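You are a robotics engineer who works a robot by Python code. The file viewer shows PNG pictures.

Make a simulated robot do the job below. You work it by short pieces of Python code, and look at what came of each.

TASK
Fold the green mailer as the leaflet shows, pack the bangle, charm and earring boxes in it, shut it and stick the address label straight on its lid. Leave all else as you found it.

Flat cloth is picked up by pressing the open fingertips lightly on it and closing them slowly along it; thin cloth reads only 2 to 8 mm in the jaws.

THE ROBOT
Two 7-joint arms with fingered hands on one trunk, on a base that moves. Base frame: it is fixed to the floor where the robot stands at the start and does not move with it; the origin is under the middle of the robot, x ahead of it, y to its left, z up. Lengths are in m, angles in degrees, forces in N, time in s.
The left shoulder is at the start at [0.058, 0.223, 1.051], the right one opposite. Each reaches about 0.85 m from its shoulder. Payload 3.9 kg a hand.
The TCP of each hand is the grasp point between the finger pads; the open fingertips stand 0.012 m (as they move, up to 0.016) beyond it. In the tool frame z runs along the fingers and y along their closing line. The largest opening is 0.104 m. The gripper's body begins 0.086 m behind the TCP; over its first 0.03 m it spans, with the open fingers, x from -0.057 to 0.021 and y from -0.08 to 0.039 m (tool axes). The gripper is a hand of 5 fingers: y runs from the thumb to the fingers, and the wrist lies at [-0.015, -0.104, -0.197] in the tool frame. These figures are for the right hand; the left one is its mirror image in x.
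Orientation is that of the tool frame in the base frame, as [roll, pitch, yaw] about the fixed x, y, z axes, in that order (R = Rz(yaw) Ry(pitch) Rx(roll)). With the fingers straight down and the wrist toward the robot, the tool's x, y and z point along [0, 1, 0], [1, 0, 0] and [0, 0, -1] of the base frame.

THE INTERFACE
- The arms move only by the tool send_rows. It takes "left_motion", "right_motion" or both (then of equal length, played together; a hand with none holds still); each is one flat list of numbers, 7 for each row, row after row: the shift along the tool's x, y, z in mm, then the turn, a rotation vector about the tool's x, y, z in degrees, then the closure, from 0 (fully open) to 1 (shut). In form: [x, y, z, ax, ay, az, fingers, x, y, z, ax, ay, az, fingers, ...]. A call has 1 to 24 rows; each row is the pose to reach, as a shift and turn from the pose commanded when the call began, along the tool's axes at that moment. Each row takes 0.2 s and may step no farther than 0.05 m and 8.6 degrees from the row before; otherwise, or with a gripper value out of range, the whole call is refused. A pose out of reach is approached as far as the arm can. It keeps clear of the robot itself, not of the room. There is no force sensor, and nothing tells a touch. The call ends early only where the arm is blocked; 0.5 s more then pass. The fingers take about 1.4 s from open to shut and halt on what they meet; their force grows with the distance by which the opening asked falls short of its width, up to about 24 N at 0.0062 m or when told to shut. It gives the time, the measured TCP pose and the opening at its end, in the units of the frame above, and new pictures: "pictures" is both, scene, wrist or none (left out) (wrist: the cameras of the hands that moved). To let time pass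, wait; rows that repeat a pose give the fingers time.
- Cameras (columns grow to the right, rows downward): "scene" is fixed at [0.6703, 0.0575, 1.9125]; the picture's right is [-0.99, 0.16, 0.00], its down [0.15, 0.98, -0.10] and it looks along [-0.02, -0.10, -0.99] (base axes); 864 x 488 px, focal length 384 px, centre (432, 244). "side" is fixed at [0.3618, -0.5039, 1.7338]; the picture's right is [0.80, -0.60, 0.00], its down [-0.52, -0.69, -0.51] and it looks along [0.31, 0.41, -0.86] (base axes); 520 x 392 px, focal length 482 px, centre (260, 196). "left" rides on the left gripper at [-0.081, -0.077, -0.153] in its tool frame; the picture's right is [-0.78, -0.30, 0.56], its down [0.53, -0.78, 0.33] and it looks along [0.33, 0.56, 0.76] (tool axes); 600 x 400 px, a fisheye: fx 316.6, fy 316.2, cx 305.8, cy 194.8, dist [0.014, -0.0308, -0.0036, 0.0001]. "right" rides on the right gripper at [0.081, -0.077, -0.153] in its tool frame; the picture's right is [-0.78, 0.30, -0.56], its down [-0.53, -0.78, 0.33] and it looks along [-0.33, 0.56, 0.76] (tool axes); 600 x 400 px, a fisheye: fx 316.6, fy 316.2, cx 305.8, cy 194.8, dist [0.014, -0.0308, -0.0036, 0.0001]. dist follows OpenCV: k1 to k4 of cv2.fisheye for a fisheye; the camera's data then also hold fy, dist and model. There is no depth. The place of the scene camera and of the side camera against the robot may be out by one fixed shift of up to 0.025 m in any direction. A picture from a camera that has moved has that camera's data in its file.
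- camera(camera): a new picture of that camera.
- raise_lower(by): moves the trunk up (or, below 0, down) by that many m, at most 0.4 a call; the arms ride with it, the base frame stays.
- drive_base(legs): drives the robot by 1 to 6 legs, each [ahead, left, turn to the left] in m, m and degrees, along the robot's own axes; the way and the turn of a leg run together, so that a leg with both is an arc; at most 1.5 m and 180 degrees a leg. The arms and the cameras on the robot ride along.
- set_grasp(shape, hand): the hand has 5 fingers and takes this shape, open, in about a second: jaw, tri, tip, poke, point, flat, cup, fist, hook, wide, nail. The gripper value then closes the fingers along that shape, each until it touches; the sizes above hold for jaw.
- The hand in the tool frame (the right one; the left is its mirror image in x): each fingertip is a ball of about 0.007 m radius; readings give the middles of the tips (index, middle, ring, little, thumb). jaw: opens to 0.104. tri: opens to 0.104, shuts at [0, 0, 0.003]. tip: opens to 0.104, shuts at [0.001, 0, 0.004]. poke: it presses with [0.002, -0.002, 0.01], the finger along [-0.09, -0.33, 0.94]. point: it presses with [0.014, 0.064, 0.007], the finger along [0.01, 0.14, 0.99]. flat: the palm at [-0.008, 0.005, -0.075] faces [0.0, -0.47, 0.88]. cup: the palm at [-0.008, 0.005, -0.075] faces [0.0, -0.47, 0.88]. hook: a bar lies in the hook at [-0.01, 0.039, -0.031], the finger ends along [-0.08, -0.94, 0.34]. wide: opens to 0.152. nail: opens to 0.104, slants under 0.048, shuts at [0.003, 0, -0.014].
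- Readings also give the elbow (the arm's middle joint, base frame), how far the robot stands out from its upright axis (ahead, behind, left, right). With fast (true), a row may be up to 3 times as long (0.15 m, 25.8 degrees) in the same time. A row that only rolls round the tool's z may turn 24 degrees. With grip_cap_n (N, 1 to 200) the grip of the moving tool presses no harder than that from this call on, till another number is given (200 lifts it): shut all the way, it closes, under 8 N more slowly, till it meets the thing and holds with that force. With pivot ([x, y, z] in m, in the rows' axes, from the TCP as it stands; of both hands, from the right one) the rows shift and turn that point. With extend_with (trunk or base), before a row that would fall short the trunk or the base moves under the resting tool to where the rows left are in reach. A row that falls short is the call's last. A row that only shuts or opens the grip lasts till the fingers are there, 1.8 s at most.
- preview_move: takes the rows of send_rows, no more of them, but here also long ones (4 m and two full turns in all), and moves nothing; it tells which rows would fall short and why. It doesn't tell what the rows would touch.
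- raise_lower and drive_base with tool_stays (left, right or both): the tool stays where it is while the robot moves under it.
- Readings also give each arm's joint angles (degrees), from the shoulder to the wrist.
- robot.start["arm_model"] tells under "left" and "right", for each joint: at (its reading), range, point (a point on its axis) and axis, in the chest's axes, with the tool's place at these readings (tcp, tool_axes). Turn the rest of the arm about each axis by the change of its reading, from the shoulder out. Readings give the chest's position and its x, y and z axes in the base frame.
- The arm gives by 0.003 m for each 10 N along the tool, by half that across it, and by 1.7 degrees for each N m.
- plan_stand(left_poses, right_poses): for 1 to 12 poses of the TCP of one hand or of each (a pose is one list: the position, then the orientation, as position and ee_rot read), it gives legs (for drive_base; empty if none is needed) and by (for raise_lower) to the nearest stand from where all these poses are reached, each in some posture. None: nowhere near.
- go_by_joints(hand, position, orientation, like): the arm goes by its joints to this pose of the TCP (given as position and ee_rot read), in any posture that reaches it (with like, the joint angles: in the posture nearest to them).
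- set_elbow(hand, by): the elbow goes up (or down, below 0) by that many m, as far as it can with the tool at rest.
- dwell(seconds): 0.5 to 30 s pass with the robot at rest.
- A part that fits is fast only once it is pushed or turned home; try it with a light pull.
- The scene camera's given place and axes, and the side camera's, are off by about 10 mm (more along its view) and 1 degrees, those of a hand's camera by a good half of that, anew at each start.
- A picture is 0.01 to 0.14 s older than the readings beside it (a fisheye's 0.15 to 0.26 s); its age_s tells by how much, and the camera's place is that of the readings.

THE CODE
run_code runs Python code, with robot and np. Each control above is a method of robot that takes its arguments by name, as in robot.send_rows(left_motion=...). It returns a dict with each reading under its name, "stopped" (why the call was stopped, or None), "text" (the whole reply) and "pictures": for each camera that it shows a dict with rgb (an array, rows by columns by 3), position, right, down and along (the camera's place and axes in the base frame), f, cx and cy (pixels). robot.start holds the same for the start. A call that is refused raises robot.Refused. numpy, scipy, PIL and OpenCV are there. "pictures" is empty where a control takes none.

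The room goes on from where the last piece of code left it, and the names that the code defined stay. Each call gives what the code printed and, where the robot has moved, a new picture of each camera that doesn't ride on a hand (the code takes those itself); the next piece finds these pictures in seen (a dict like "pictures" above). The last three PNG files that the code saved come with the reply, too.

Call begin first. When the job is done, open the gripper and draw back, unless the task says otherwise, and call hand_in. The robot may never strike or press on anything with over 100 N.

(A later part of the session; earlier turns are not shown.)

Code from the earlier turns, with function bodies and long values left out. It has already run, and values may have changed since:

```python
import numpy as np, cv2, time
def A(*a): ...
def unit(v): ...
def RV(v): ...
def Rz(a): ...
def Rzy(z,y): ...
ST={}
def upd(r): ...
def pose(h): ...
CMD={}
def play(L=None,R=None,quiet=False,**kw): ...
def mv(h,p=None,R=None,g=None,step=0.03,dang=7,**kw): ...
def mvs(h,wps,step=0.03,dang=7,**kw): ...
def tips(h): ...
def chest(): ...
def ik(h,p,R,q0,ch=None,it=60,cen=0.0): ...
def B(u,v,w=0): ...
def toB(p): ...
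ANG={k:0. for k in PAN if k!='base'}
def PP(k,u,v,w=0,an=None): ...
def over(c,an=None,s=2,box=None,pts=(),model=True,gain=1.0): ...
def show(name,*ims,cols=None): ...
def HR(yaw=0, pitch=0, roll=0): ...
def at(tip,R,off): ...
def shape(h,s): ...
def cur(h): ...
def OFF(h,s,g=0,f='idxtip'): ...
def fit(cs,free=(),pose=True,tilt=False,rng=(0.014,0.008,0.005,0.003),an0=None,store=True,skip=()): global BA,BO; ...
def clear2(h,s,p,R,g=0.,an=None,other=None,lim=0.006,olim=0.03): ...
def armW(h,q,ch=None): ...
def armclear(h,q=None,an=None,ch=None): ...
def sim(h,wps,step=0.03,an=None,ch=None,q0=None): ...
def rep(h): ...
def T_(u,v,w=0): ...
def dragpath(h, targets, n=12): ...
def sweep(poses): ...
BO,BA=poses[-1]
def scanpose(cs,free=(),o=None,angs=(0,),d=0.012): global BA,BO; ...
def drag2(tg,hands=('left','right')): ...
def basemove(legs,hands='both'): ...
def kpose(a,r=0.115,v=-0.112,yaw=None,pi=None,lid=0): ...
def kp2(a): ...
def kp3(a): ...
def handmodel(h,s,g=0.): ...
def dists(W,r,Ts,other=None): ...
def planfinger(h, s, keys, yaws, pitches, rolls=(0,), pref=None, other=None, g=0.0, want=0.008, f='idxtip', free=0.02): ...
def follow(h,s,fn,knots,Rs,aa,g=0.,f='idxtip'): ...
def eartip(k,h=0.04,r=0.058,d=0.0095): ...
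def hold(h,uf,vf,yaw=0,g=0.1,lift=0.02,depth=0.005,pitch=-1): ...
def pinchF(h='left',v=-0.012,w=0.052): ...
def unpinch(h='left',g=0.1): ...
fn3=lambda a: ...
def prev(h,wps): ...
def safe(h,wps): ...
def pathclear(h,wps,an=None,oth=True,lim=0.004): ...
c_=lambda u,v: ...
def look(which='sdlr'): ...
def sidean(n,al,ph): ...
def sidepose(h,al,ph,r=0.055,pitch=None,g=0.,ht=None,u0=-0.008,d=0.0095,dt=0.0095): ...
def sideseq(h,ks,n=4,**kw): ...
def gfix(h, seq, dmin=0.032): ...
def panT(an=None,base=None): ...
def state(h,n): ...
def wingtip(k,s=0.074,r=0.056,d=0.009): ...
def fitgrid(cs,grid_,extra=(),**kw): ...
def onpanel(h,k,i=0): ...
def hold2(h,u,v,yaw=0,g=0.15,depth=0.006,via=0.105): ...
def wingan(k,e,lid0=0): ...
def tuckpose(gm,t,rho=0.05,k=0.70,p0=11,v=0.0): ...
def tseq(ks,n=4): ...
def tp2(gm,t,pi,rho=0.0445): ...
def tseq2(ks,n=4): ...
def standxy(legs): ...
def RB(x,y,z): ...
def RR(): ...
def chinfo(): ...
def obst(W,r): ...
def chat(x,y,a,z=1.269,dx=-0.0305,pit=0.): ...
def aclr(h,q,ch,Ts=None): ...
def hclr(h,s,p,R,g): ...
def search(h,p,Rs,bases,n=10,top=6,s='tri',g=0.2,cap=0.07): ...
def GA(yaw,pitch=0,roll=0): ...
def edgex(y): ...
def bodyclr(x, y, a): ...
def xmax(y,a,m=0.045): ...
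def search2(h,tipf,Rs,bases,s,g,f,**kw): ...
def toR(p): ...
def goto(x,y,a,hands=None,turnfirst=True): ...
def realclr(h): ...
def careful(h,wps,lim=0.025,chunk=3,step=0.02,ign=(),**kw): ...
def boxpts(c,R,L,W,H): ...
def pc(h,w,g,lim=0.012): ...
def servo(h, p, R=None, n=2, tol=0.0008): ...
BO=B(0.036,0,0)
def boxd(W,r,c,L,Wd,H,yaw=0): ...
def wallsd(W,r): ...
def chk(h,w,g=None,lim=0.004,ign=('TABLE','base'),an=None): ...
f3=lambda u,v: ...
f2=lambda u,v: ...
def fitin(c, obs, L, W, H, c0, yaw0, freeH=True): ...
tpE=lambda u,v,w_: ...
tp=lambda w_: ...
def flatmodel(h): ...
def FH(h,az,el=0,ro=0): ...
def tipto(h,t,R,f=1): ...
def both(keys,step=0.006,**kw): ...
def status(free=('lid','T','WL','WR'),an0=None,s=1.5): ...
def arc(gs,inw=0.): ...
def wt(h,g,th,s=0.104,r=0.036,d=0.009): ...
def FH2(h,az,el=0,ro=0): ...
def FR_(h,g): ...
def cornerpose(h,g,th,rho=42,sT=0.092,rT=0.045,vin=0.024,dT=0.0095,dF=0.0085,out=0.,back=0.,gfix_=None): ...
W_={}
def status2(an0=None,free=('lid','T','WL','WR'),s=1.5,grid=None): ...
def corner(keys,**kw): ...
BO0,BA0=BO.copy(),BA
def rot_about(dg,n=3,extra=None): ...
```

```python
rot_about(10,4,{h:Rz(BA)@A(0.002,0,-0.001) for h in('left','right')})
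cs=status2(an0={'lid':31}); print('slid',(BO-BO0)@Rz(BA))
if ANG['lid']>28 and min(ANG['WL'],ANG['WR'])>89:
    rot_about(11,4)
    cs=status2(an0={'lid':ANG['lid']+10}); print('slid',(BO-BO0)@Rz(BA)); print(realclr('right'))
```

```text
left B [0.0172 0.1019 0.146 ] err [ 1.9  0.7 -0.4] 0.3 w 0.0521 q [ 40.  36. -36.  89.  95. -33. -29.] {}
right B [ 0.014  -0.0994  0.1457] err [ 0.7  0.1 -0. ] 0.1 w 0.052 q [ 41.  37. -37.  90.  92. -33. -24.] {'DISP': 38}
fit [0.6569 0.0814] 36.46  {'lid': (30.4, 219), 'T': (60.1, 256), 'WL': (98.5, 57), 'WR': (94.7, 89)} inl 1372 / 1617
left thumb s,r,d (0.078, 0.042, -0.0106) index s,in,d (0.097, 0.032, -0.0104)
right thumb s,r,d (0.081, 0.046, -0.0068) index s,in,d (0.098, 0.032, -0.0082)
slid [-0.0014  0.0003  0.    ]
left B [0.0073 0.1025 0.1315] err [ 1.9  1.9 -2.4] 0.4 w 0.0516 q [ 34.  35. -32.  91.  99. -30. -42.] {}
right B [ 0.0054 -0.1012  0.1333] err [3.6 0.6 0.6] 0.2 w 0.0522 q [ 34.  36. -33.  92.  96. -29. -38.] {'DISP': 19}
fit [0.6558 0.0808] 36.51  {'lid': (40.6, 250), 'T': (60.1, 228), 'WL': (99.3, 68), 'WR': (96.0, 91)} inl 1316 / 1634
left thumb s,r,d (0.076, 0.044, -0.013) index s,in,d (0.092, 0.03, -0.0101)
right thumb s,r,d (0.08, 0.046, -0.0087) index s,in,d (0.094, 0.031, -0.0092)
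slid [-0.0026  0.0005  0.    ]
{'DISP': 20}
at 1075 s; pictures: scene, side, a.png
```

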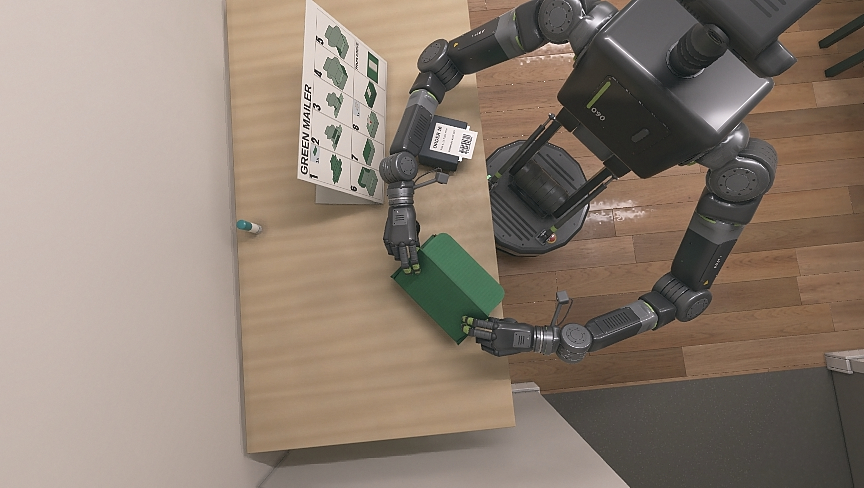

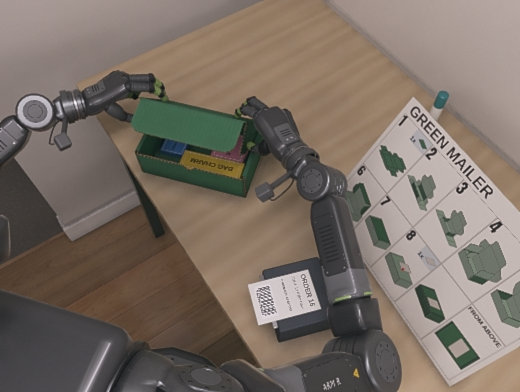

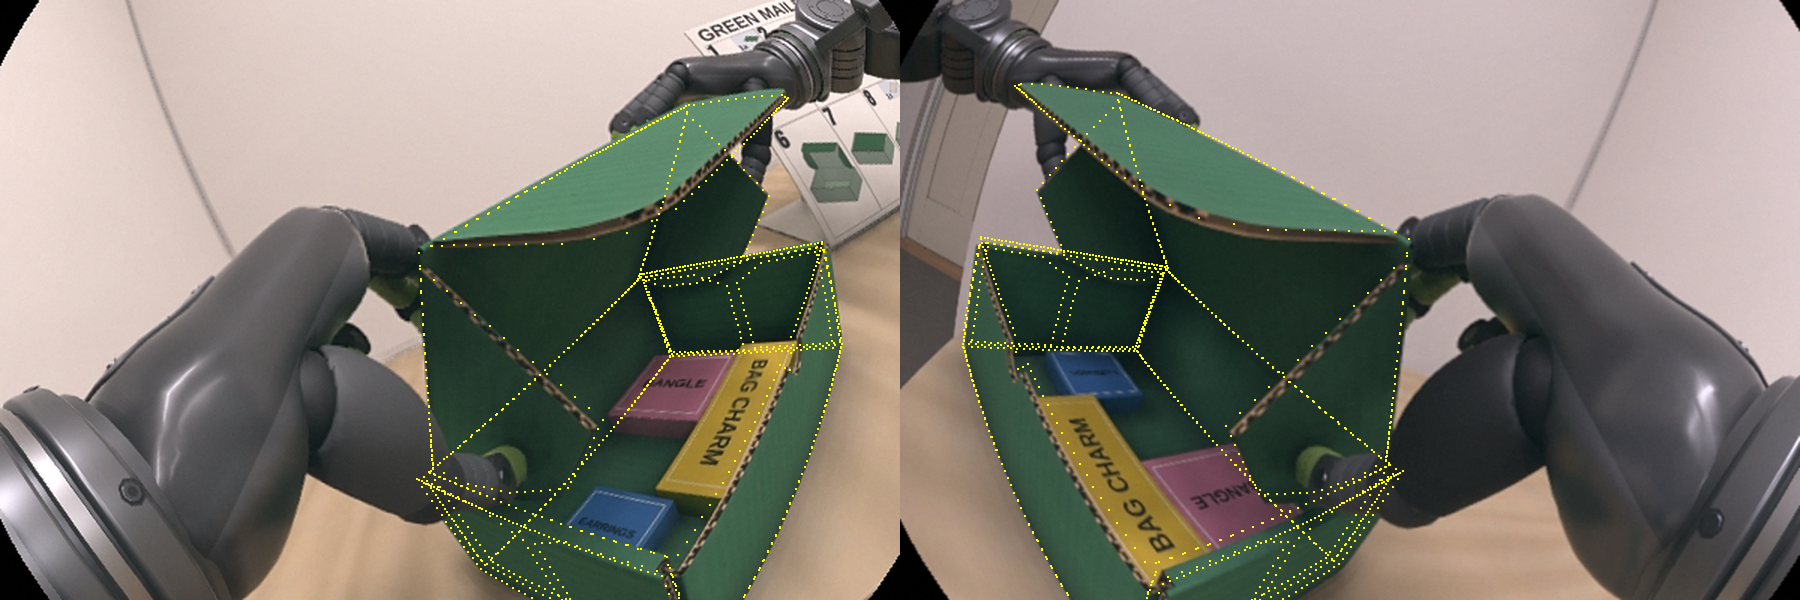

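```python
r=upd(robot.set_elbow(hand='right',by=0.07)); print(r['stopped'],realclr('right'))
def lidhold(g,uT=0.022,vT=0.062,rho=50,gap=0.002,up=0.,gg=0.25):
    h='left'; a=OFF(h,'tri',gg,'thtip'); b=OFF(h,'tri',gg,'idxtip'); D=np.linalg.norm(b-a)
    gam=np.radians(g+1.0)
    wT=0.0775+(0.0755-uT)/np.tan(gam)+0.0098/np.sin(gam)
    uF=0.0775+0.009+gap; dw=-np.sqrt(D*D-(uF-uT)**2)
    y=Rz(BA)@unit(A(uF-uT,0,dw)); inward=Rz(BA)@A(0,-1,0); z0=np.cross(y,inward); z0*=-np.sign(z0[2])
    z=z0*np.cos(np.radians(rho))+inward*np.sin(np.radians(rho))
    R=Rzy(z,y)@Rzy(A(0,0,1)-unit(b-a)*unit(b-a)[2],b-a).T
    return at(B(uT,vT,wT+up),R,a),R
for rho in(35,50,65):
  for g in(41,52,63,72):
    p,R=lidhold(g,rho=rho); an={'lid':g,'WL':90,'WR':90}; q,e=ik('left',p,R,A(60,35,-50,70,90,-50,10))
    print(rho,g,clear2('left','tri',p,R,0.25,an=an,lim=0.007),q.round(0),round(e,4))
```

```text
None {'DISP': 71}
35 41 {'K:mid': 4, 'K:midtip': -1, 'lid:mid': 4, 'lid:midtip': -1, 'lid:thtip': 1} [ 85.  -0. -64.   7.  88. -85.  32.] 0.0017
35 52 {'K:idxtip': 4, 'K:mid': 1, 'K:midtip': -3, 'lid:ring': 5, 'lid:thtip': 1, 'WL:ring': 6} [ 83.  -0. -64.   7.  88. -83.  31.] 0.0033
35 63 {'K:idxtip': 4, 'K:mid': 0, 'K:midtip': -3, 'K:ring': -7, 'lid:ring': -7, 'lid:th': 7, 'lid:thtip': 1, 'KEL:ring': -1, 'KEL:lit': 6, 'SL:ring': 0, 'SL:lit': 0, 'PL:ring': -6, 'PL:lit': 0, 'IL:ring': -5, 'WL:ring': -6} [ 82.  -0. -64.   7.  88. -81.  30.] 0.0048
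35 72 {'K:idxtip': 4, 'K:mid': 0, 'K:midtip': -3, 'K:ring': -9, 'K:lit': 5, 'lid:ring': -8, 'lid:th': 6, 'lid:thtip': 1, 'KEL:ring': -4, 'KEL:lit': 1, 'SL:ring': -3, 'SL:lit': -3, 'PL:ring': -6, 'PL:lit': -2, 'IL:ring': -7, 'IL:lit': 6, 'WL:ring': -9} [ 81.  -0. -64.   7.  88. -80.  30.] 0.0059
50 41 {'K:mid': 0, 'K:midtip': -4, 'lid:mid': 0, 'lid:midtip': -4, 'lid:ring': 4, 'lid:th': 6, 'lid:thtip': 1, 'WL:ring': 5} [ 75.  15. -59.  38.  92. -78.  51.] 0.0001
50 52 {'K:idx': 7, 'K:idxtip': 4, 'K:mid': -2, 'K:midtip': -5, 'K:ring': 2, 'lid:mid': 7, 'lid:ring': -7, 'lid:th': 5, 'lid:thtip': 1, 'KEL:ring': 4, 'SL:ring': 2, 'SL:lit': 2, 'PL:ring': -3, 'PL:lit': 2, 'IL:ring': -2, 'WL:ring': -7} [ 73.  15. -59.  35.  92. -76.  49.] 0.0001
50 63 {'K:idx': 7, 'K:idxtip': 4, 'K:mid': -3, 'K:midtip': -5, 'K:ring': -5, 'lid:ring': -8, 'lid:th': 5, 'lid:thtip': 1, 'KEL:ring': -10, 'KEL:lit': 1, 'SL:ring': -8, 'SL:lit': -3, 'PL:ring': -8, 'PL:lit': -2, 'IL:ring': -10, 'IL:lit': 6, 'WL:ring': -9} [ 72.  14. -59.  33.  92. -75.  47.] 0.0002
50 72 {'K:idx': 6, 'K:idxtip': 4, 'K:mid': -3, 'K:midtip': -5, 'K:ring': -5, 'lid:ring': -4, 'lid:ringtip': 5, 'lid:th': 5, 'lid:thtip': 1, 'KEL:ring': -10, 'KEL:lit': 1, 'SL:ring': -8, 'SL:ringtip': 2, 'SL:lit': -3, 'PL:ring': -7, 'PL:ringtip': 1, 'PL:lit': -2, 'IL:ring': -10, 'IL:ringtip': 5, 'IL:lit': 5, 'WL:ring': -9, 'WL:ringtip': 4} [ 72.  13. -59.  31.  92. -75.  46.] 0.0
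65 41 {'K:mid': -4, 'K:midtip': -6, 'lid:mid': -4, 'lid:midtip': -6, 'lid:ring': -9, 'lid:th': 4, 'lid:thtip': 1, 'WL:ring': -8, 'WL:lit': 3} [ 66.  23. -55.  52.  96. -68.  62.] 0.0
65 52 {'K:idx': 6, 'K:idxtip': 4, 'K:mid': -5, 'K:midtip': -7, 'K:ring': 5, 'lid:mid': 4, 'lid:ring': -5, 'lid:ringtip': 6, 'lid:th': 3, 'lid:thtip': 1, 'KEL:mid': 4, 'KEL:ring': -4, 'KEL:lit': -3, 'SL:mid': 2, 'SL:ring': -7, 'SL:lit': -7, 'PL:mid': 5, 'PL:ring': -10, 'PL:lit': -5, 'IL:mid': 6, 'IL:ring': -8, 'IL:lit': 1, 'WL:mid': 5, 'WL:ring': -10, 'WL:ringtip': 5, 'WL:lit': 3} [ 65.  22. -55.  50.  96. -66.  59.] 0.0
65 63 {'K:idx': 6, 'K:idxtip': 4, 'K:mid': -5, 'K:midtip': -7, 'K:ring': 5, 'lid:ring': 2, 'lid:ringtip': 6, 'lid:th': 3, 'lid:thtip': 1, 'KEL:mid': 3, 'KEL:ring': -10, 'KEL:lit': -4, 'SL:mid': 1, 'SL:ring': -8, 'SL:ringtip': 1, 'SL:lit': -7, 'PL:mid': 7, 'PL:ring': -6, 'PL:ringtip': 0, 'PL:lit': -6, 'IL:mid': 6, 'IL:ring': -8, 'IL:ringtip': 6, 'IL:lit': 1, 'WL:ring': -10, 'WL:ringtip': 5, 'WL:lit': 3} [ 64.  21. -55.  48.  96. -65.  57.] 0.0001
65 72 {'K:idx': 5, 'K:idxtip': 4, 'K:mid': -6, 'K:midtip': -7, 'K:ring': 5, 'lid:ring': 6, 'lid:th': 3, 'lid:thtip': 1, 'KEL:mid': 3, 'KEL:ring': -10, 'KEL:ringtip': -1, 'KEL:lit': -4, 'SL:mid': 1, 'SL:ring': -8, 'SL:ringtip': -6, 'SL:lit': -7, 'PL:ring': -3, 'PL:ringtip': -4, 'PL:lit': 1, 'IL:mid': 6, 'IL:ring': -8, 'IL:ringtip': 3, 'IL:lit': 1, 'WL:ring': -10, 'WL:ringtip': 5, 'WL:lit': 3} [ 63.  21. -55.  46.  96. -65.  56.] 0.0001
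at 1076 s; pictures: scene, side
```

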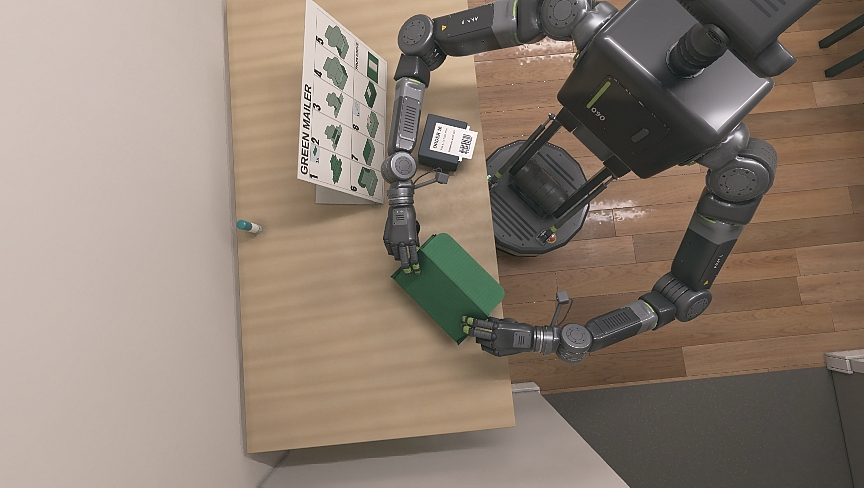

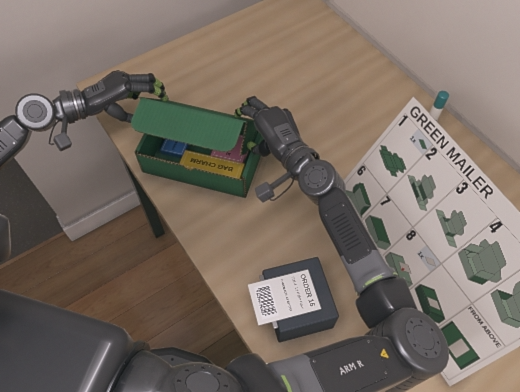

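```python
rot_about(7,4,{'left':Rz(BA)@A(0,0.009,0),'right':Rz(BA)@A(0,-0.009,0)})
cs=status2(an0={'lid':47,'WL':89,'WR':89}); print('slid',(BO-BO0)@Rz(BA))
def lidtip(g,s=0.05,v=0.025,d=0.009): return PP('lid',0.1543+s,v,-d,{'lid':g})
def tucktip(g,th,rho=0.054,v=0.0,d=0.009): return PP('T',0.3035+rho,v,-d,{'lid':g,'T':th})
WIN={'WL':90,'WR':90}
kL=[(lidtip(g),dict(WIN,lid=g,T=t)) for g,t in[(44,60),(52,106),(62,106),(75,98),(89,90)]]
RL=planfinger('left','point',kL,range(-110,-19,10),range(-40,31,10),(-20,0,20),pref=(-70,-10,0))
```

```text
left B [0.0003 0.1109 0.122 ] err [ 0.5  0.4 -3. ] 0.3 w 0.052 q [ 28.  34. -26.  92. 104. -31. -55.] {}
right B [ 0.0006 -0.1089  0.1236] err [3.  2.  0.1] 0.3 w 0.0524 q [ 40.  45. -48.  92. 127. -16. -64.] {}
fit [0.6531 0.0803] 37.04  {'lid': (47.0, 234), 'T': (59.3, 215), 'WL': (92.7, 76), 'WR': (90.5, 90)} inl 1334 / 1620
left thumb s,r,d (0.076, 0.044, -0.0157) index s,in,d (0.092, 0.023, -0.0092)
right thumb s,r,d (0.079, 0.047, -0.0128) index s,in,d (0.091, 0.022, -0.0108)
slid [-0.0051  0.0018  0.    ]
[((-70, -10, 0), 14), ((-70, -10, 0), 17), ((-70, -10, 0), 19), ((-70, -10, 0), 21), ((-70, -10, 0), 22)]
at 1078 s; pictures: scene, side, a.png
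```

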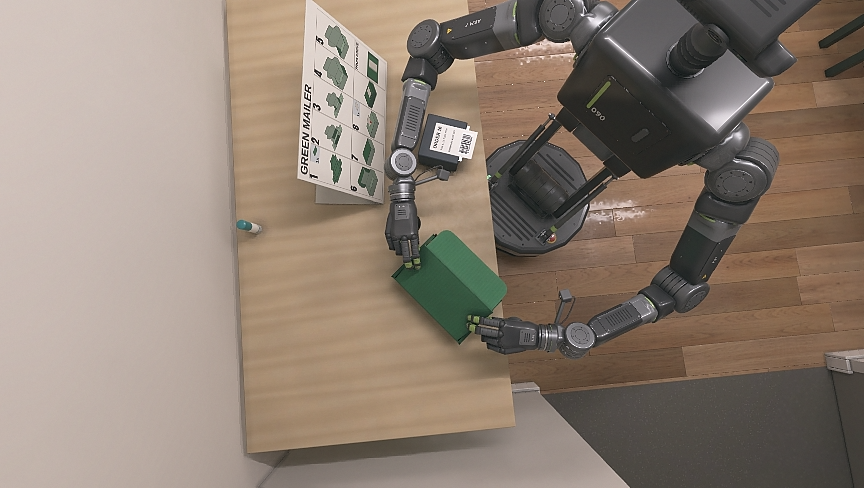

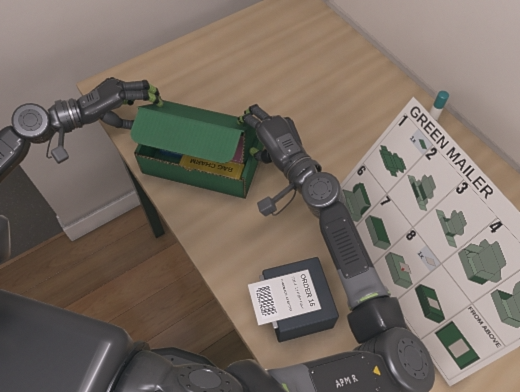

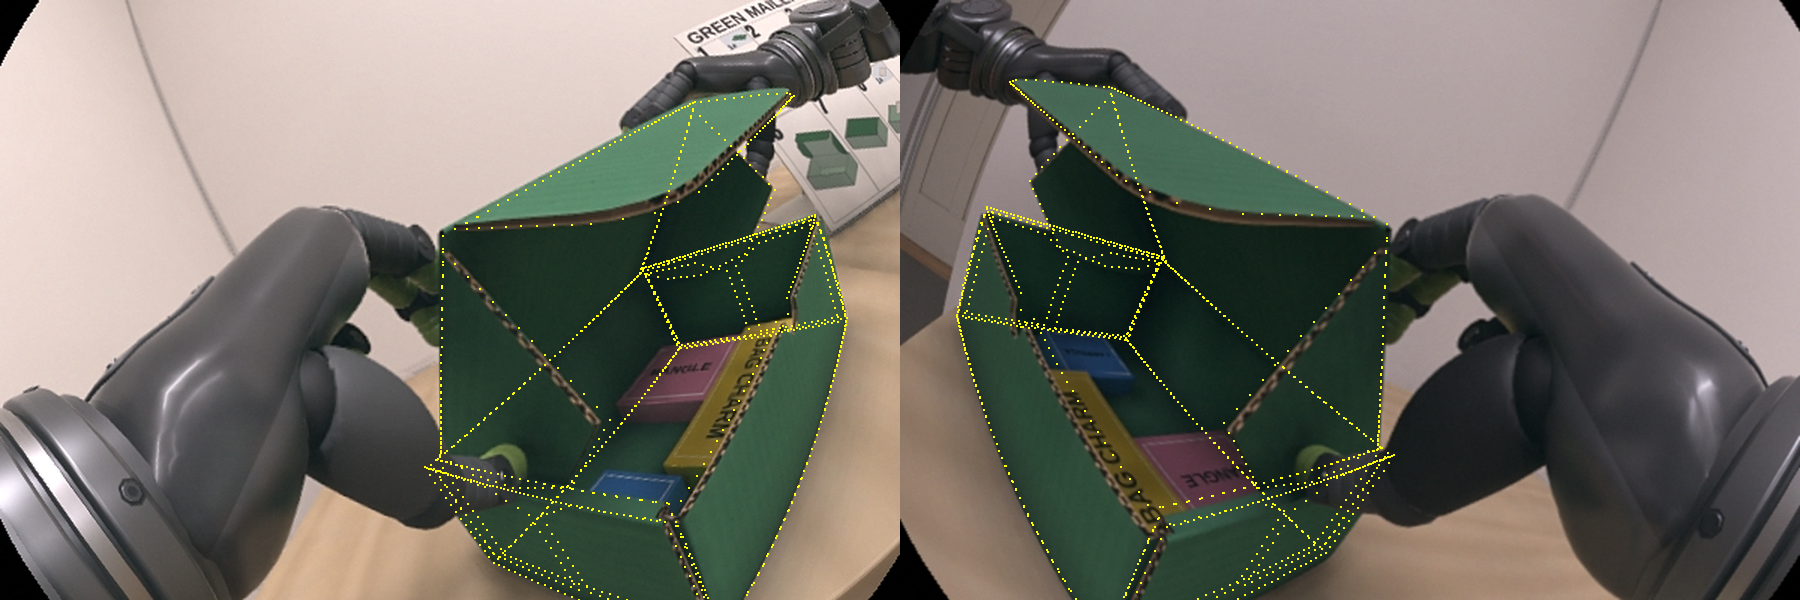

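```python
def nlid(): return -panT()['lid'][:3,2]
p=CMD['left'][0]+nlid()*0.012+Rz(BA)@A(0,0.004,0)
w=[(p,CMD['left'][1]),(p+Rz(BA)@A(0,0.04,0.02),CMD['left'][1]),(p+Rz(BA)@A(0,0.06,0.10),CMD['left'][1])]
mvs('left',w,step=0.015); shape('left','point'); upd(robot.dwell(seconds=0.5)); OL=A(ST['left_fingertips'])[0]; print(OL)
cs=look('sdr'); fit(cs,['lid','T'])
RLd=HR(-65,-5,0); g=float(ANG['lid'])
w=[(at(lidtip(g)+A(0,0,0.09)+Rz(BA)@A(0,0.05,0),RLd,OL),RLd),(at(lidtip(g,d=0.04),RLd,OL),RLd),(at(lidtip(g,d=0.018),RLd,OL),RLd)]
sim('left',w); chk('left',w,lim=0.005); mvs('left',w,step=0.02)
cs=look('sdlr'); fit(cs,['lid','T']); show('a.png',over(cs[2],s=1.5,gain=1.4),over(cs[3],s=1.5,gain=1.4)); print(onpanel('left','lid',0))
```

```text
left B [0.0097 0.1724 0.229 ] err [-0.4 -1.8 -5. ] 0.2 w 0.0513 q [ 37.  45. -24.  96. 107. -36. -42.] {}
[-0.0132  0.0627  0.0001]
fit [0.6529 0.0806] 36.93  {'lid': (47.6, 200), 'T': (58.9, 195)} inl 993 / 1208
sim left err 0.0001 margin 32 {} q [ 74.  22. -61.  63.  81. -74. -30.] elbow [0.2622 0.2023 1.1214]
left B [0.0338 0.085  0.1261] err [ 0.  -2.6 -3.5] 0.1 w 0.0958 q [ 74.  22. -60.  64.  80. -74. -29.] {}
fit [0.6525 0.08  ] 36.69  {'lid': (47.1, 249), 'T': (58.9, 231)} inl 1220 / 1460
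[ 0.2029  0.0233 -0.0142]
at 1087 s; pictures: scene, side, a.png
```

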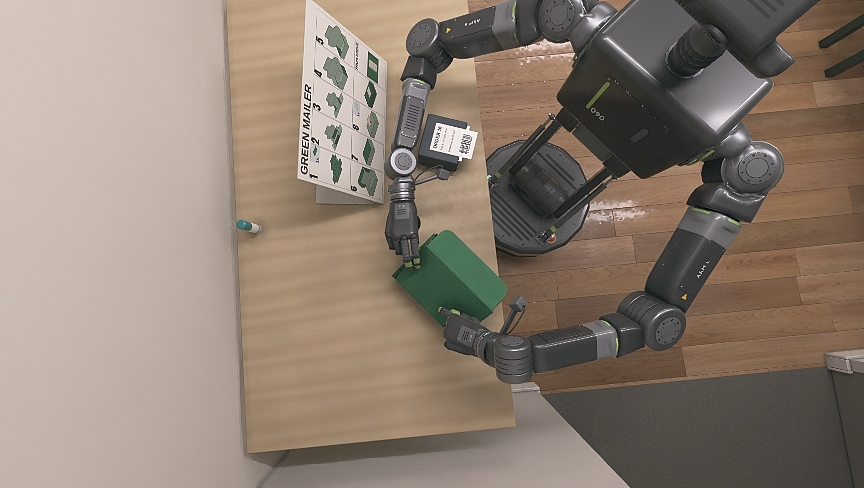

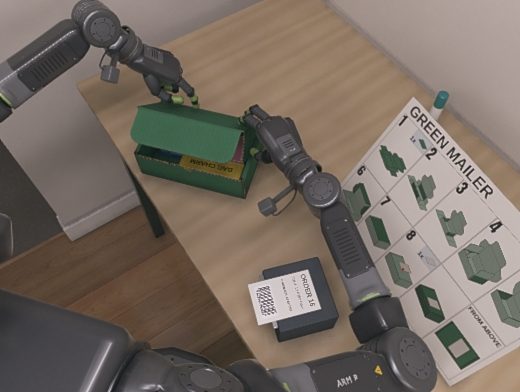

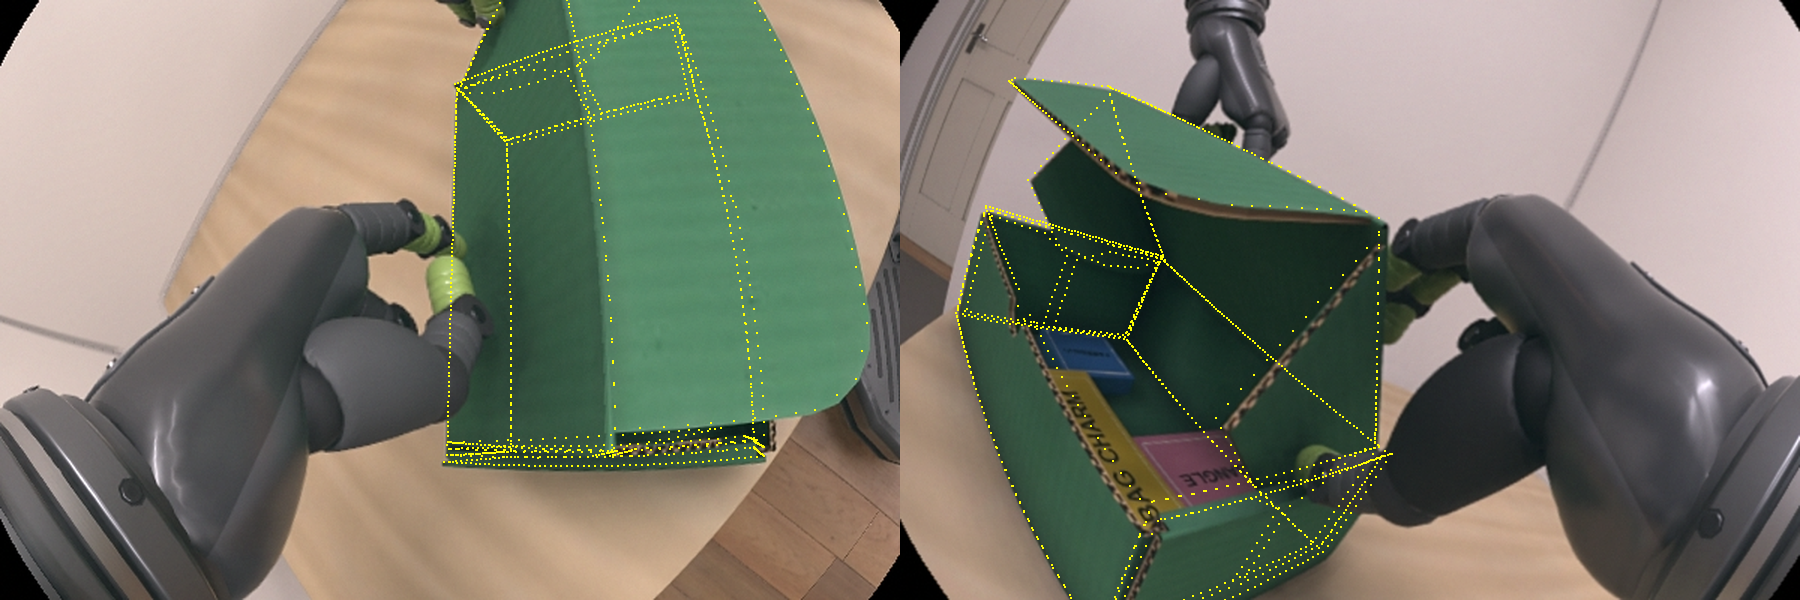

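```python
mv('left',CMD['left'][0]+A(0,0,-0.007)+Rz(BA)@A(-0.002,0,0),step=0.004,quiet=True); print(onpanel('left','lid',0))
p=CMD['right'][0]+nlid()*0.014+Rz(BA)@A(0,-0.004,0); R=CMD['right'][1]
mvs('right',[(p,R)],step=0.005,quiet=True)
cs=look('sdlr'); fit(cs,['lid','T']); print(onpanel('left','lid',0),ST['left_fingertips'][0])
w=[(p+Rz(BA)@A(0,-0.035,0.025),R),(p+Rz(BA)@A(-0.06,-0.04,0.09),R),(B(-0.20,-0.10,0.22),HR(25,25,10))]
sim('right',w); chk('right',w[1:],lim=0.003); careful('right',w,ign=('BOX',),chunk=4)
shape('right','point'); upd(robot.dwell(seconds=0.5)); OR_=A(ST['right_fingertips'])[0]; print(OR_)
cs=look('sdlr'); fit(cs,['lid','T']); show('a.png',over(cs[2],s=1.5,gain=1.4),over(cs[3],s=1.5,gain=1.4)); print(onpanel('left','lid',0))
kR=[(tucktip(g,t,v=0.02),dict(WIN,lid=g,T=t)) for g,t in[(48,60),(50,85),(53,106),(62,106),(65,105)]]
RRs=planfinger('right','point',kR,range(-10,41,10),range(10,61,10),(-20,0,20),pref=(15,35,0),other=cur('left'))
```

```text
[ 0.201   0.0248 -0.0096]
fit [0.6519 0.0791] 36.79  {'lid': (46.6, 224), 'T': (59.0, 223)} inl 1107 / 1456
[ 0.201   0.0262 -0.0092] [-0.0143, 0.0616, -0.0003]
sim right err 0.0545 margin 0 {} q [ 126.   57. -147.  144.  164.   41.  -51.] elbow [ 0.6338 -0.5413  1.2958]
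right hand would fall short: row 2 (row 2: joint 4 at its end (1 is at the shoulder); short by 0.034 m and 7.0 degrees; the last pose is in reach with the trunk moved by -0.2 m; with extend_with the robot looks for a place from which the rows are in reach)
Traceback (most recent call last):
  File "code166", line 6, in <module>
    sim('right',w); chk('right',w[1:],lim=0.003); careful('right',w,ign=('BOX',),chunk=4)
                    ~~~^^^^^^^^^^^^^^^^^^^^^^^^^
  File "code127", line 7, in chk
    safe(h,w)
    ~~~~^^^^^
  File "code55", line 10, in safe
    if not t.startswith('every'): print(t); raise RuntimeError('not in reach')
                                            ^^^^^^^^^^^^^^^^^^^^^^^^^^^^^^^^^^
RuntimeError: not in reach
at 1091 s; pictures: scene, side
```

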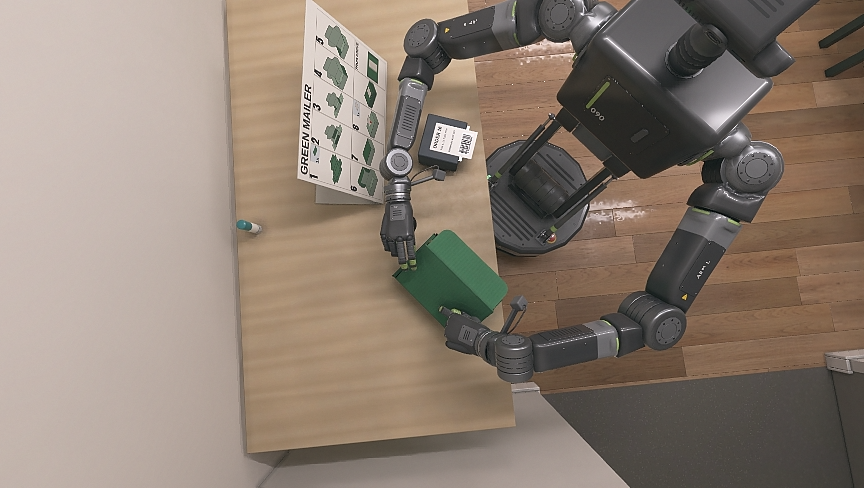

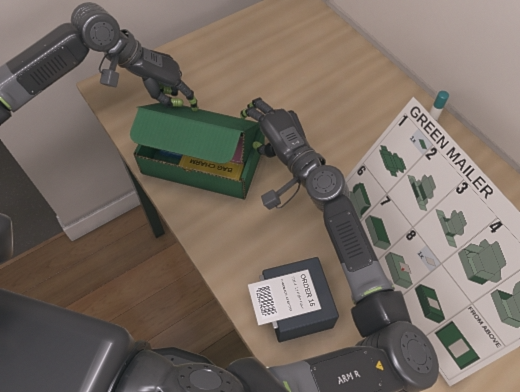

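```python
kR=[(tucktip(g,t,v=0.01),dict(WIN,lid=g,T=t)) for g,t in[(47,60),(50,85),(53,106),(62,106),(65,105)]]
RRs=planfinger('right','point',kR,range(30,71,10),range(0,51,10),(-20,0,20),pref=(50,22,0),other=cur('left'))
OR_=OFF('right','point',0,'idxtip'); q=A(50,55,-50,115,80,-50,0)
for (t,an),R in zip(kR,RRs):
    q,e=ik('right',at(t,R,OR_),R,q); print(q.round(0),round(e,4),{k:round(v*1000) for k,v in aclr('right',q,chest()).items() if v<0.1})
p=CMD['right'][0]; R=CMD['right'][1]
w=[(p+Rz(BA)@A(0,-0.035,0.025),R),(p+Rz(BA)@A(-0.04,-0.045,0.09),R),(at(tucktip(47,59,v=-0.03,d=0.075),RRs[0],OR_),RRs[0])]
sim('right',w); print(pathclear('right',w,lim=0.008)); print(prev('right',w)[:200])
```

```text
[((40, 20, 0), 19), ((40, 20, 0), 20), ((40, 20, 0), 17), ((40, 20, 0), 14), ((40, 20, 0), 14)]
[ 50.  42. -56. 127.  37. -61.  35.] 0.0 {'DISP': 78}
[ 47.  42. -58. 125.  34. -57.  34.] 0.0 {'DISP': 68}
[ 45.  41. -59. 121.  33. -53.  32.] 0.0 {'DISP': 59}
[ 42.  41. -60. 120.  30. -51.  32.] 0.0 {'DISP': 50}
[ 41.  41. -60. 120.  28. -50.  32.] 0.0002 {'DISP': 46}
sim right err 0.0427 margin 0 {} q [ 132.   44. -147.  130.  164.   21.  -51.] elbow [ 0.629 -0.485  1.35 ]
{}
every row is in reach
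right fingertips at the last pose, as now bent (base frame): [[0.583, -0.037, 1.061], [0.601, -0.041, 1.062], [0.603, -0.101, 1.103], [0.614, -0.107, 1.109], [0.576, -0.1, 1.039]
at 1091 s; pictures: scene, side
```

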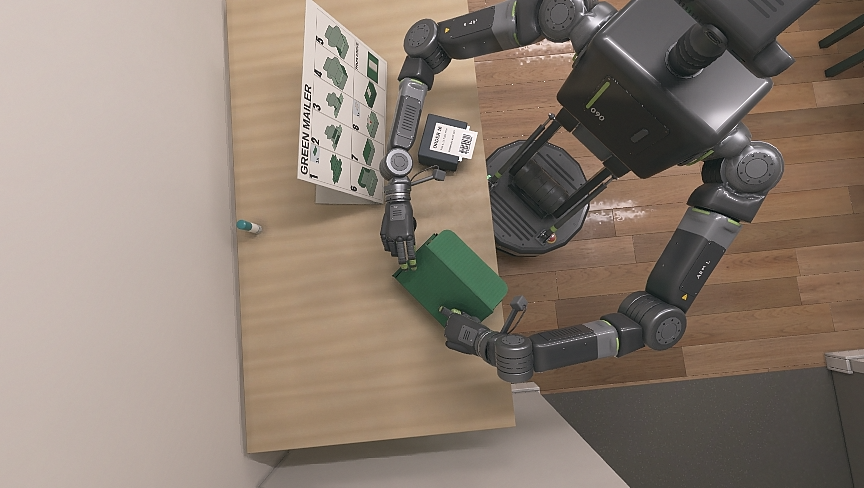

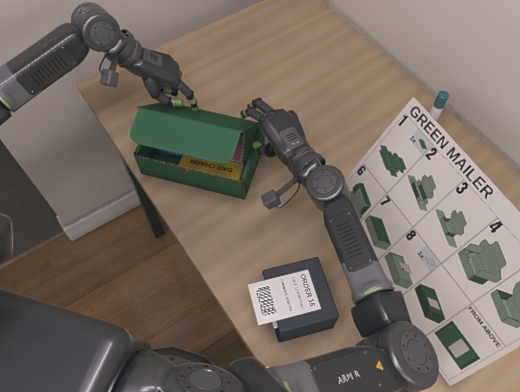

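```python
Rt=RRs[0]; fin=(at(tucktip(47,59,v=-0.03,d=0.07),Rt,OR_),Rt); print(toB(p),toB(fin[0]))
for mid in[(B(0.0,-0.15,0.21),HR(30,10,35)),(B(-0.01,-0.14,0.22),HR(30,20,10)),(B(0.0,-0.15,0.22),HR(45,30,20))]:
    w=[(p+Rz(BA)@A(0,-0.03,0.03),R),mid,fin]
    sim('right',w[:1]); sim('right',w[:2]); sim('right',w); print(pathclear('right',w,lim=0.008))
```

```text
[ 0.0101 -0.1137  0.1339] [-0.1438 -0.0792  0.2076]
sim right err 0.0 margin 34 {} q [ 44.  49. -48.  93. 130. -20. -61.] elbow [ 0.6144 -0.52    1.0461]
sim right err 0.0001 margin 34 {} q [ 88.  51. -87.  84. 121. -42.   3.] elbow [ 0.6644 -0.4866  1.1891]
sim right err 0.0001 margin 11 {} q [ 99.  57. -99. 133.  46. -43.  57.] elbow [ 0.6545 -0.5223  1.2246]
{}
sim right err 0.0 margin 34 {} q [ 44.  49. -48.  93. 130. -20. -61.] elbow [ 0.6144 -0.52    1.0461]
sim right err 0.0002 margin 0 {} q [ 125.   46. -135.  105.   69.  -12.   56.] elbow [ 0.6422 -0.4811  1.3229]
sim right err 0.0002 margin 0 {} q [ 118.   53. -121.  133.   39.  -35.   71.] elbow [ 0.6469 -0.5124  1.2859]
{}
sim right err 0.0 margin 34 {} q [ 44.  49. -48.  93. 130. -20. -61.] elbow [ 0.6144 -0.52    1.0461]
sim right err 0.0001 margin 34 {} q [ 78.  56. -77.  92. 119. -30. -18.] elbow [ 0.6543 -0.5164  1.16  ]
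sim right err 0.0002 margin 11 {} q [ 92.  57. -92. 133.  48. -46.  53.] elbow [ 0.655  -0.5232  1.2042]
{}
at 1091 s; pictures: none, as the robot has not moved
```

```python
w=[(p+Rz(BA)@A(0,-0.03,0.03),R),(B(0.0,-0.15,0.21),HR(30,10,35)),fin]
ok=careful('right',w,ign=('BOX',),chunk=4)
if ok:
    shape('right','point'); upd(robot.dwell(seconds=0.5)); OR_=A(ST['right_fingertips'])[0]; print(OR_)
    cs=look('sdlr'); fit(cs,['lid','T']); g=float(ANG['lid']); t=float(ANG['T'])
    w=[(at(tucktip(g,t,v=0.015,d=0.04),Rt,OR_),Rt),(at(tucktip(g,t,v=0.015,d=0.02),Rt,OR_),Rt)]
    chk('right',w,lim=0.005); careful('right',w,ign=('BOX',))
    cs=look('sdlr'); fit(cs,['lid','T']); show('a.png',over(cs[2],s=1.5,gain=1.4),over(cs[3],s=1.5,gain=1.4)); print(onpanel('left','lid',0),onpanel('right','T',0))
```

```text
right at [ 0.5858 -0.0681  1.0475] q [ 97.  57. -98. 133.  46. -44.  56.] elbow [0.6567, -0.5218, 1.2227] {} chest z 1.2028
[0.015  0.0631 0.0001]
fit [0.6518 0.0779] 36.74  {'lid': (46.4, 177), 'T': (58.8, 180)} inl 1074 / 1297
right at [ 0.5709 -0.0261  1.0033] q [ 88.  47. -98. 128.  33. -46.  64.] elbow [0.6708, -0.4682, 1.1915] {} chest z 1.2064
fit [0.6505 0.0772] 36.5  {'lid': (43.6, 185), 'T': (59.0, 183)} inl 1010 / 1320
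[ 0.1984  0.0274 -0.0078] [ 0.3625  0.0143 -0.0135]
at 1103 s; pictures: scene, side, a.png
```

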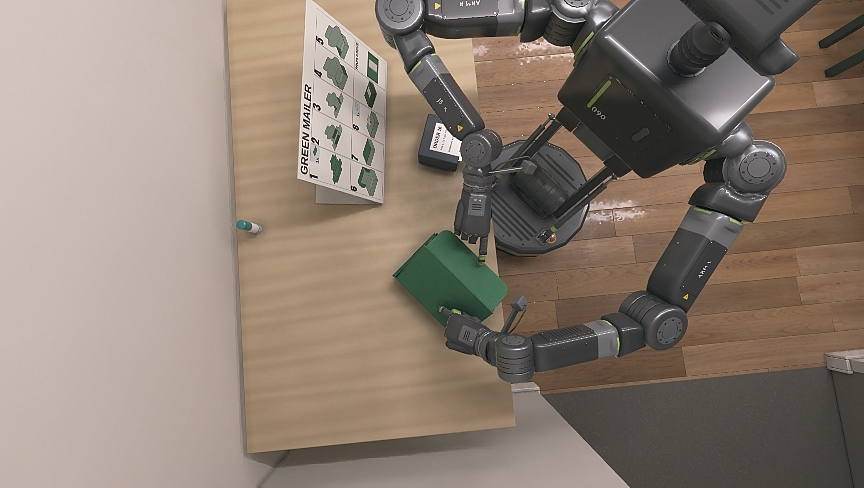

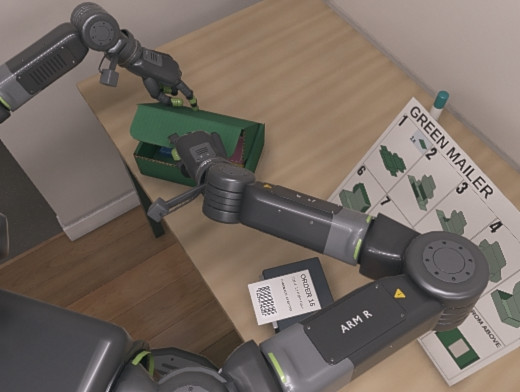

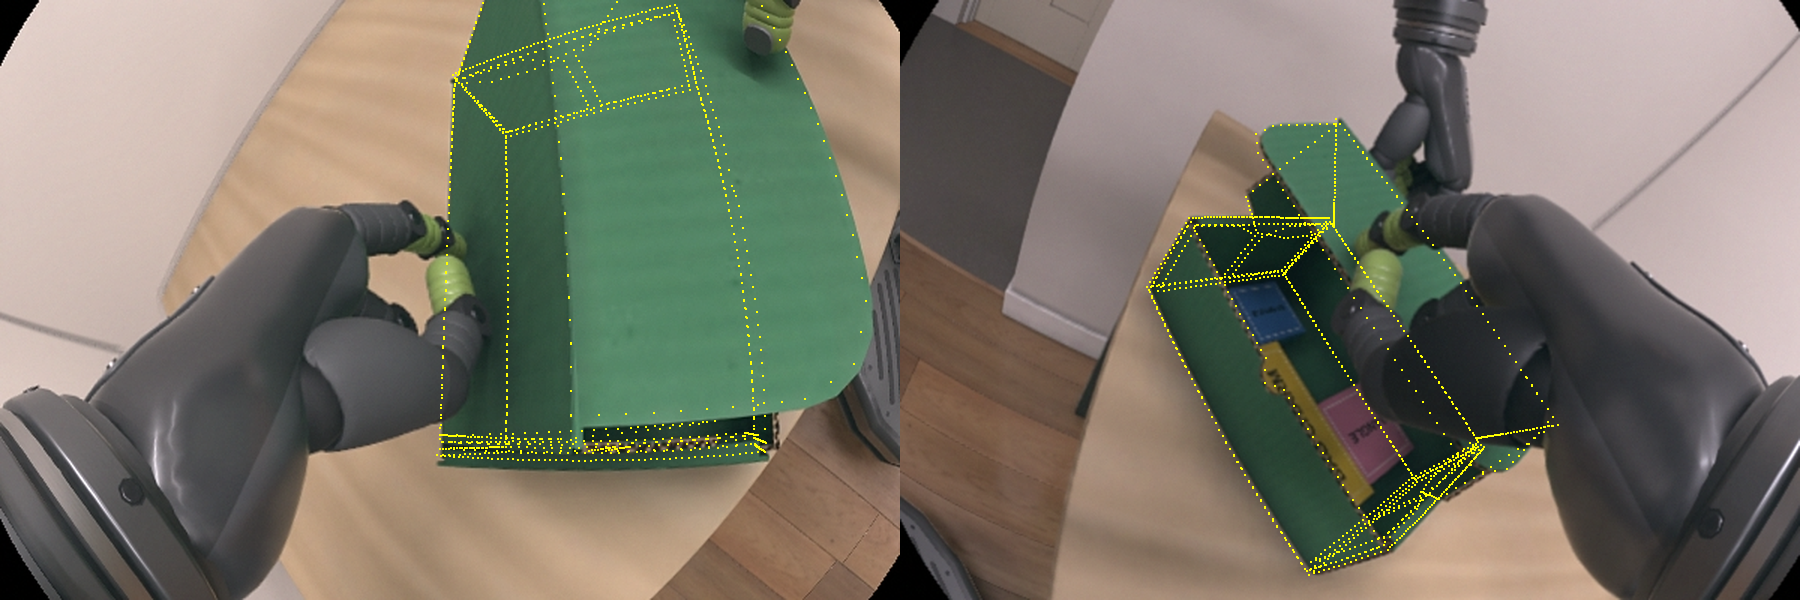

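```python
def shut(keys,sL=0.046,rho=0.055,dL=0.0085,dR=0.0085,**kw):
    oL=A(ST['left_fingertips'])[0]; oR=A(ST['right_fingertips'])[0]
    eL=np.clip(CMD['left'][0]-pose('left')[0],-0.003,0.003); eR=np.clip(CMD['right'][0]-pose('right')[0],-0.003,0.003)
    L=[(at(lidtip(g,s=sL,v=0.026,d=dL),RLd,oL)+eL,RLd,None) for g,t in keys]
    R=[(at(tucktip(g,t,rho=rho,v=0.018,d=dR),Rt,oR)+eR,Rt,None) for g,t in keys]
    return play(L=L,R=R,**kw)
def st3(an0=None,grid=None):
    b0=BO.copy(); cs=look('sdlr')
    fit(cs,['lid','T'],an0=an0); show('a.png',over(cs[2],s=1.5,gain=1.4),over(cs[3],s=1.5,gain=1.4))
    e=PP('T',0.375,0,-0.0015)
    print('left on lid',onpanel('left','lid',0),'right on tuck',onpanel('right','T',0),'slid',((BO-b0)@Rz(BA)).round(4),'tuck edge',toB(e).round(4)); return cs
shut([(44+6*t,59+31*t) for t in np.linspace(0,1,9)])
cs=st3({'lid':50,'T':88})
```

```text
left B [0.033  0.0865 0.1191] err [ 1.6 -0.  -2.4] 0.1 w 0.096 q [ 72.  22. -60.  66.  80. -73. -29.] {}
right B [-0.1165 -0.0319  0.1118] err [ 1.   0.4 -0.4] 0.5 w 0.0 q [ 81.  46. -99. 124.  24. -43.  66.] {}
fit [0.6527 0.079 ] 36.48  {'lid': (52.5, 154), 'T': (85.0, 156)} inl 1022 / 1252
left on lid [ 0.2014  0.024  -0.0107] right on tuck [ 0.3541  0.0161 -0.0079] slid [0.0028 0.0002 0.    ] tuck edge [-0.093  -0.      0.1135]
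at 1105 s; pictures: scene, side, a.png
```

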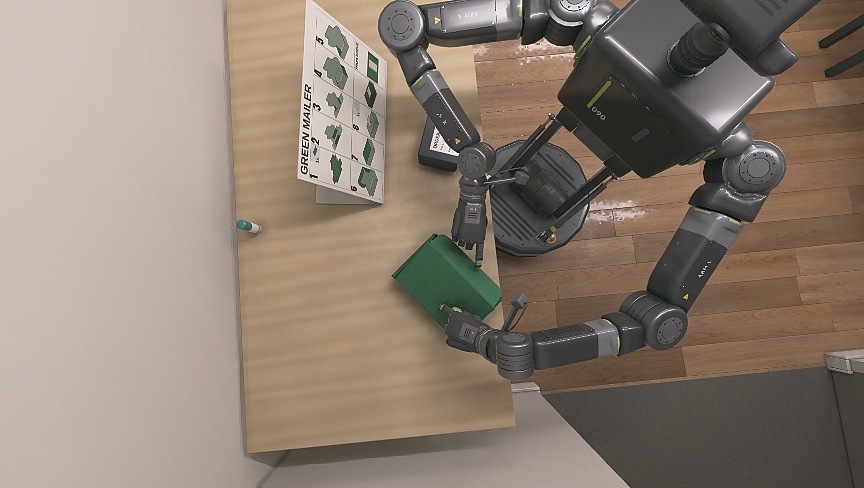

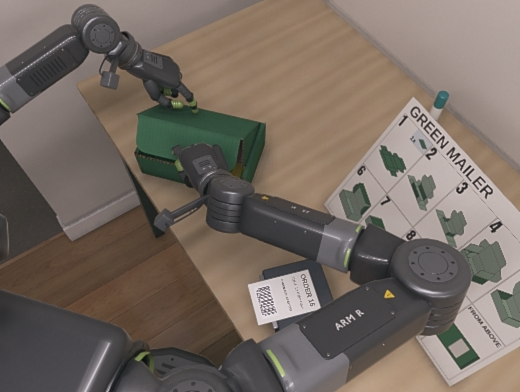

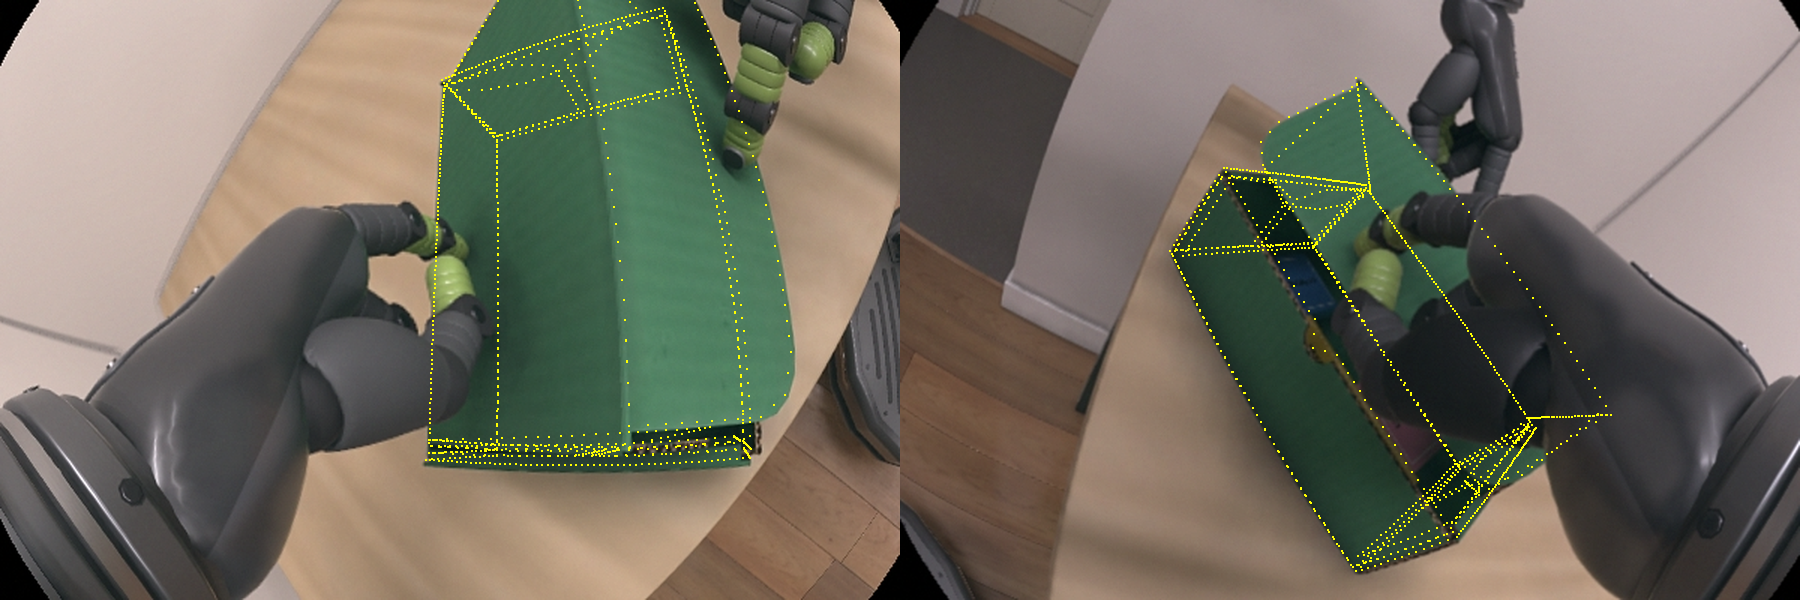

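```python
shut([(52.5+1*t,85+17*t) for t in np.linspace(0.15,1,6)],sL=0.046,rho=0.053,dL=0.0095,dR=0.008)
cs=st3({'lid':55,'T':98})
```

```text
left B [0.0297 0.0879 0.1189] err [ 1.8 -0.3 -0.7] 0.2 w 0.096 q [ 72.  23. -60.  66.  80. -73. -29.] {}
right B [-0.1102 -0.0298  0.0981] err [0.8 0.6 0.3] 0.4 w 0.0962 q [ 79.  44. -99. 121.  22. -41.  66.] {}
fit [0.6582 0.0828] 35.72  {'lid': (56.2, 164), 'T': (92.2, 161)} inl 1051 / 1241
left on lid [ 0.206   0.0261 -0.0098] right on tuck [ 0.3537  0.0183 -0.0075] slid [ 0.0067 -0.0001  0.    ] tuck edge [-0.0876 -0.      0.0976]
at 1108 s; pictures: scene, side, a.png
```

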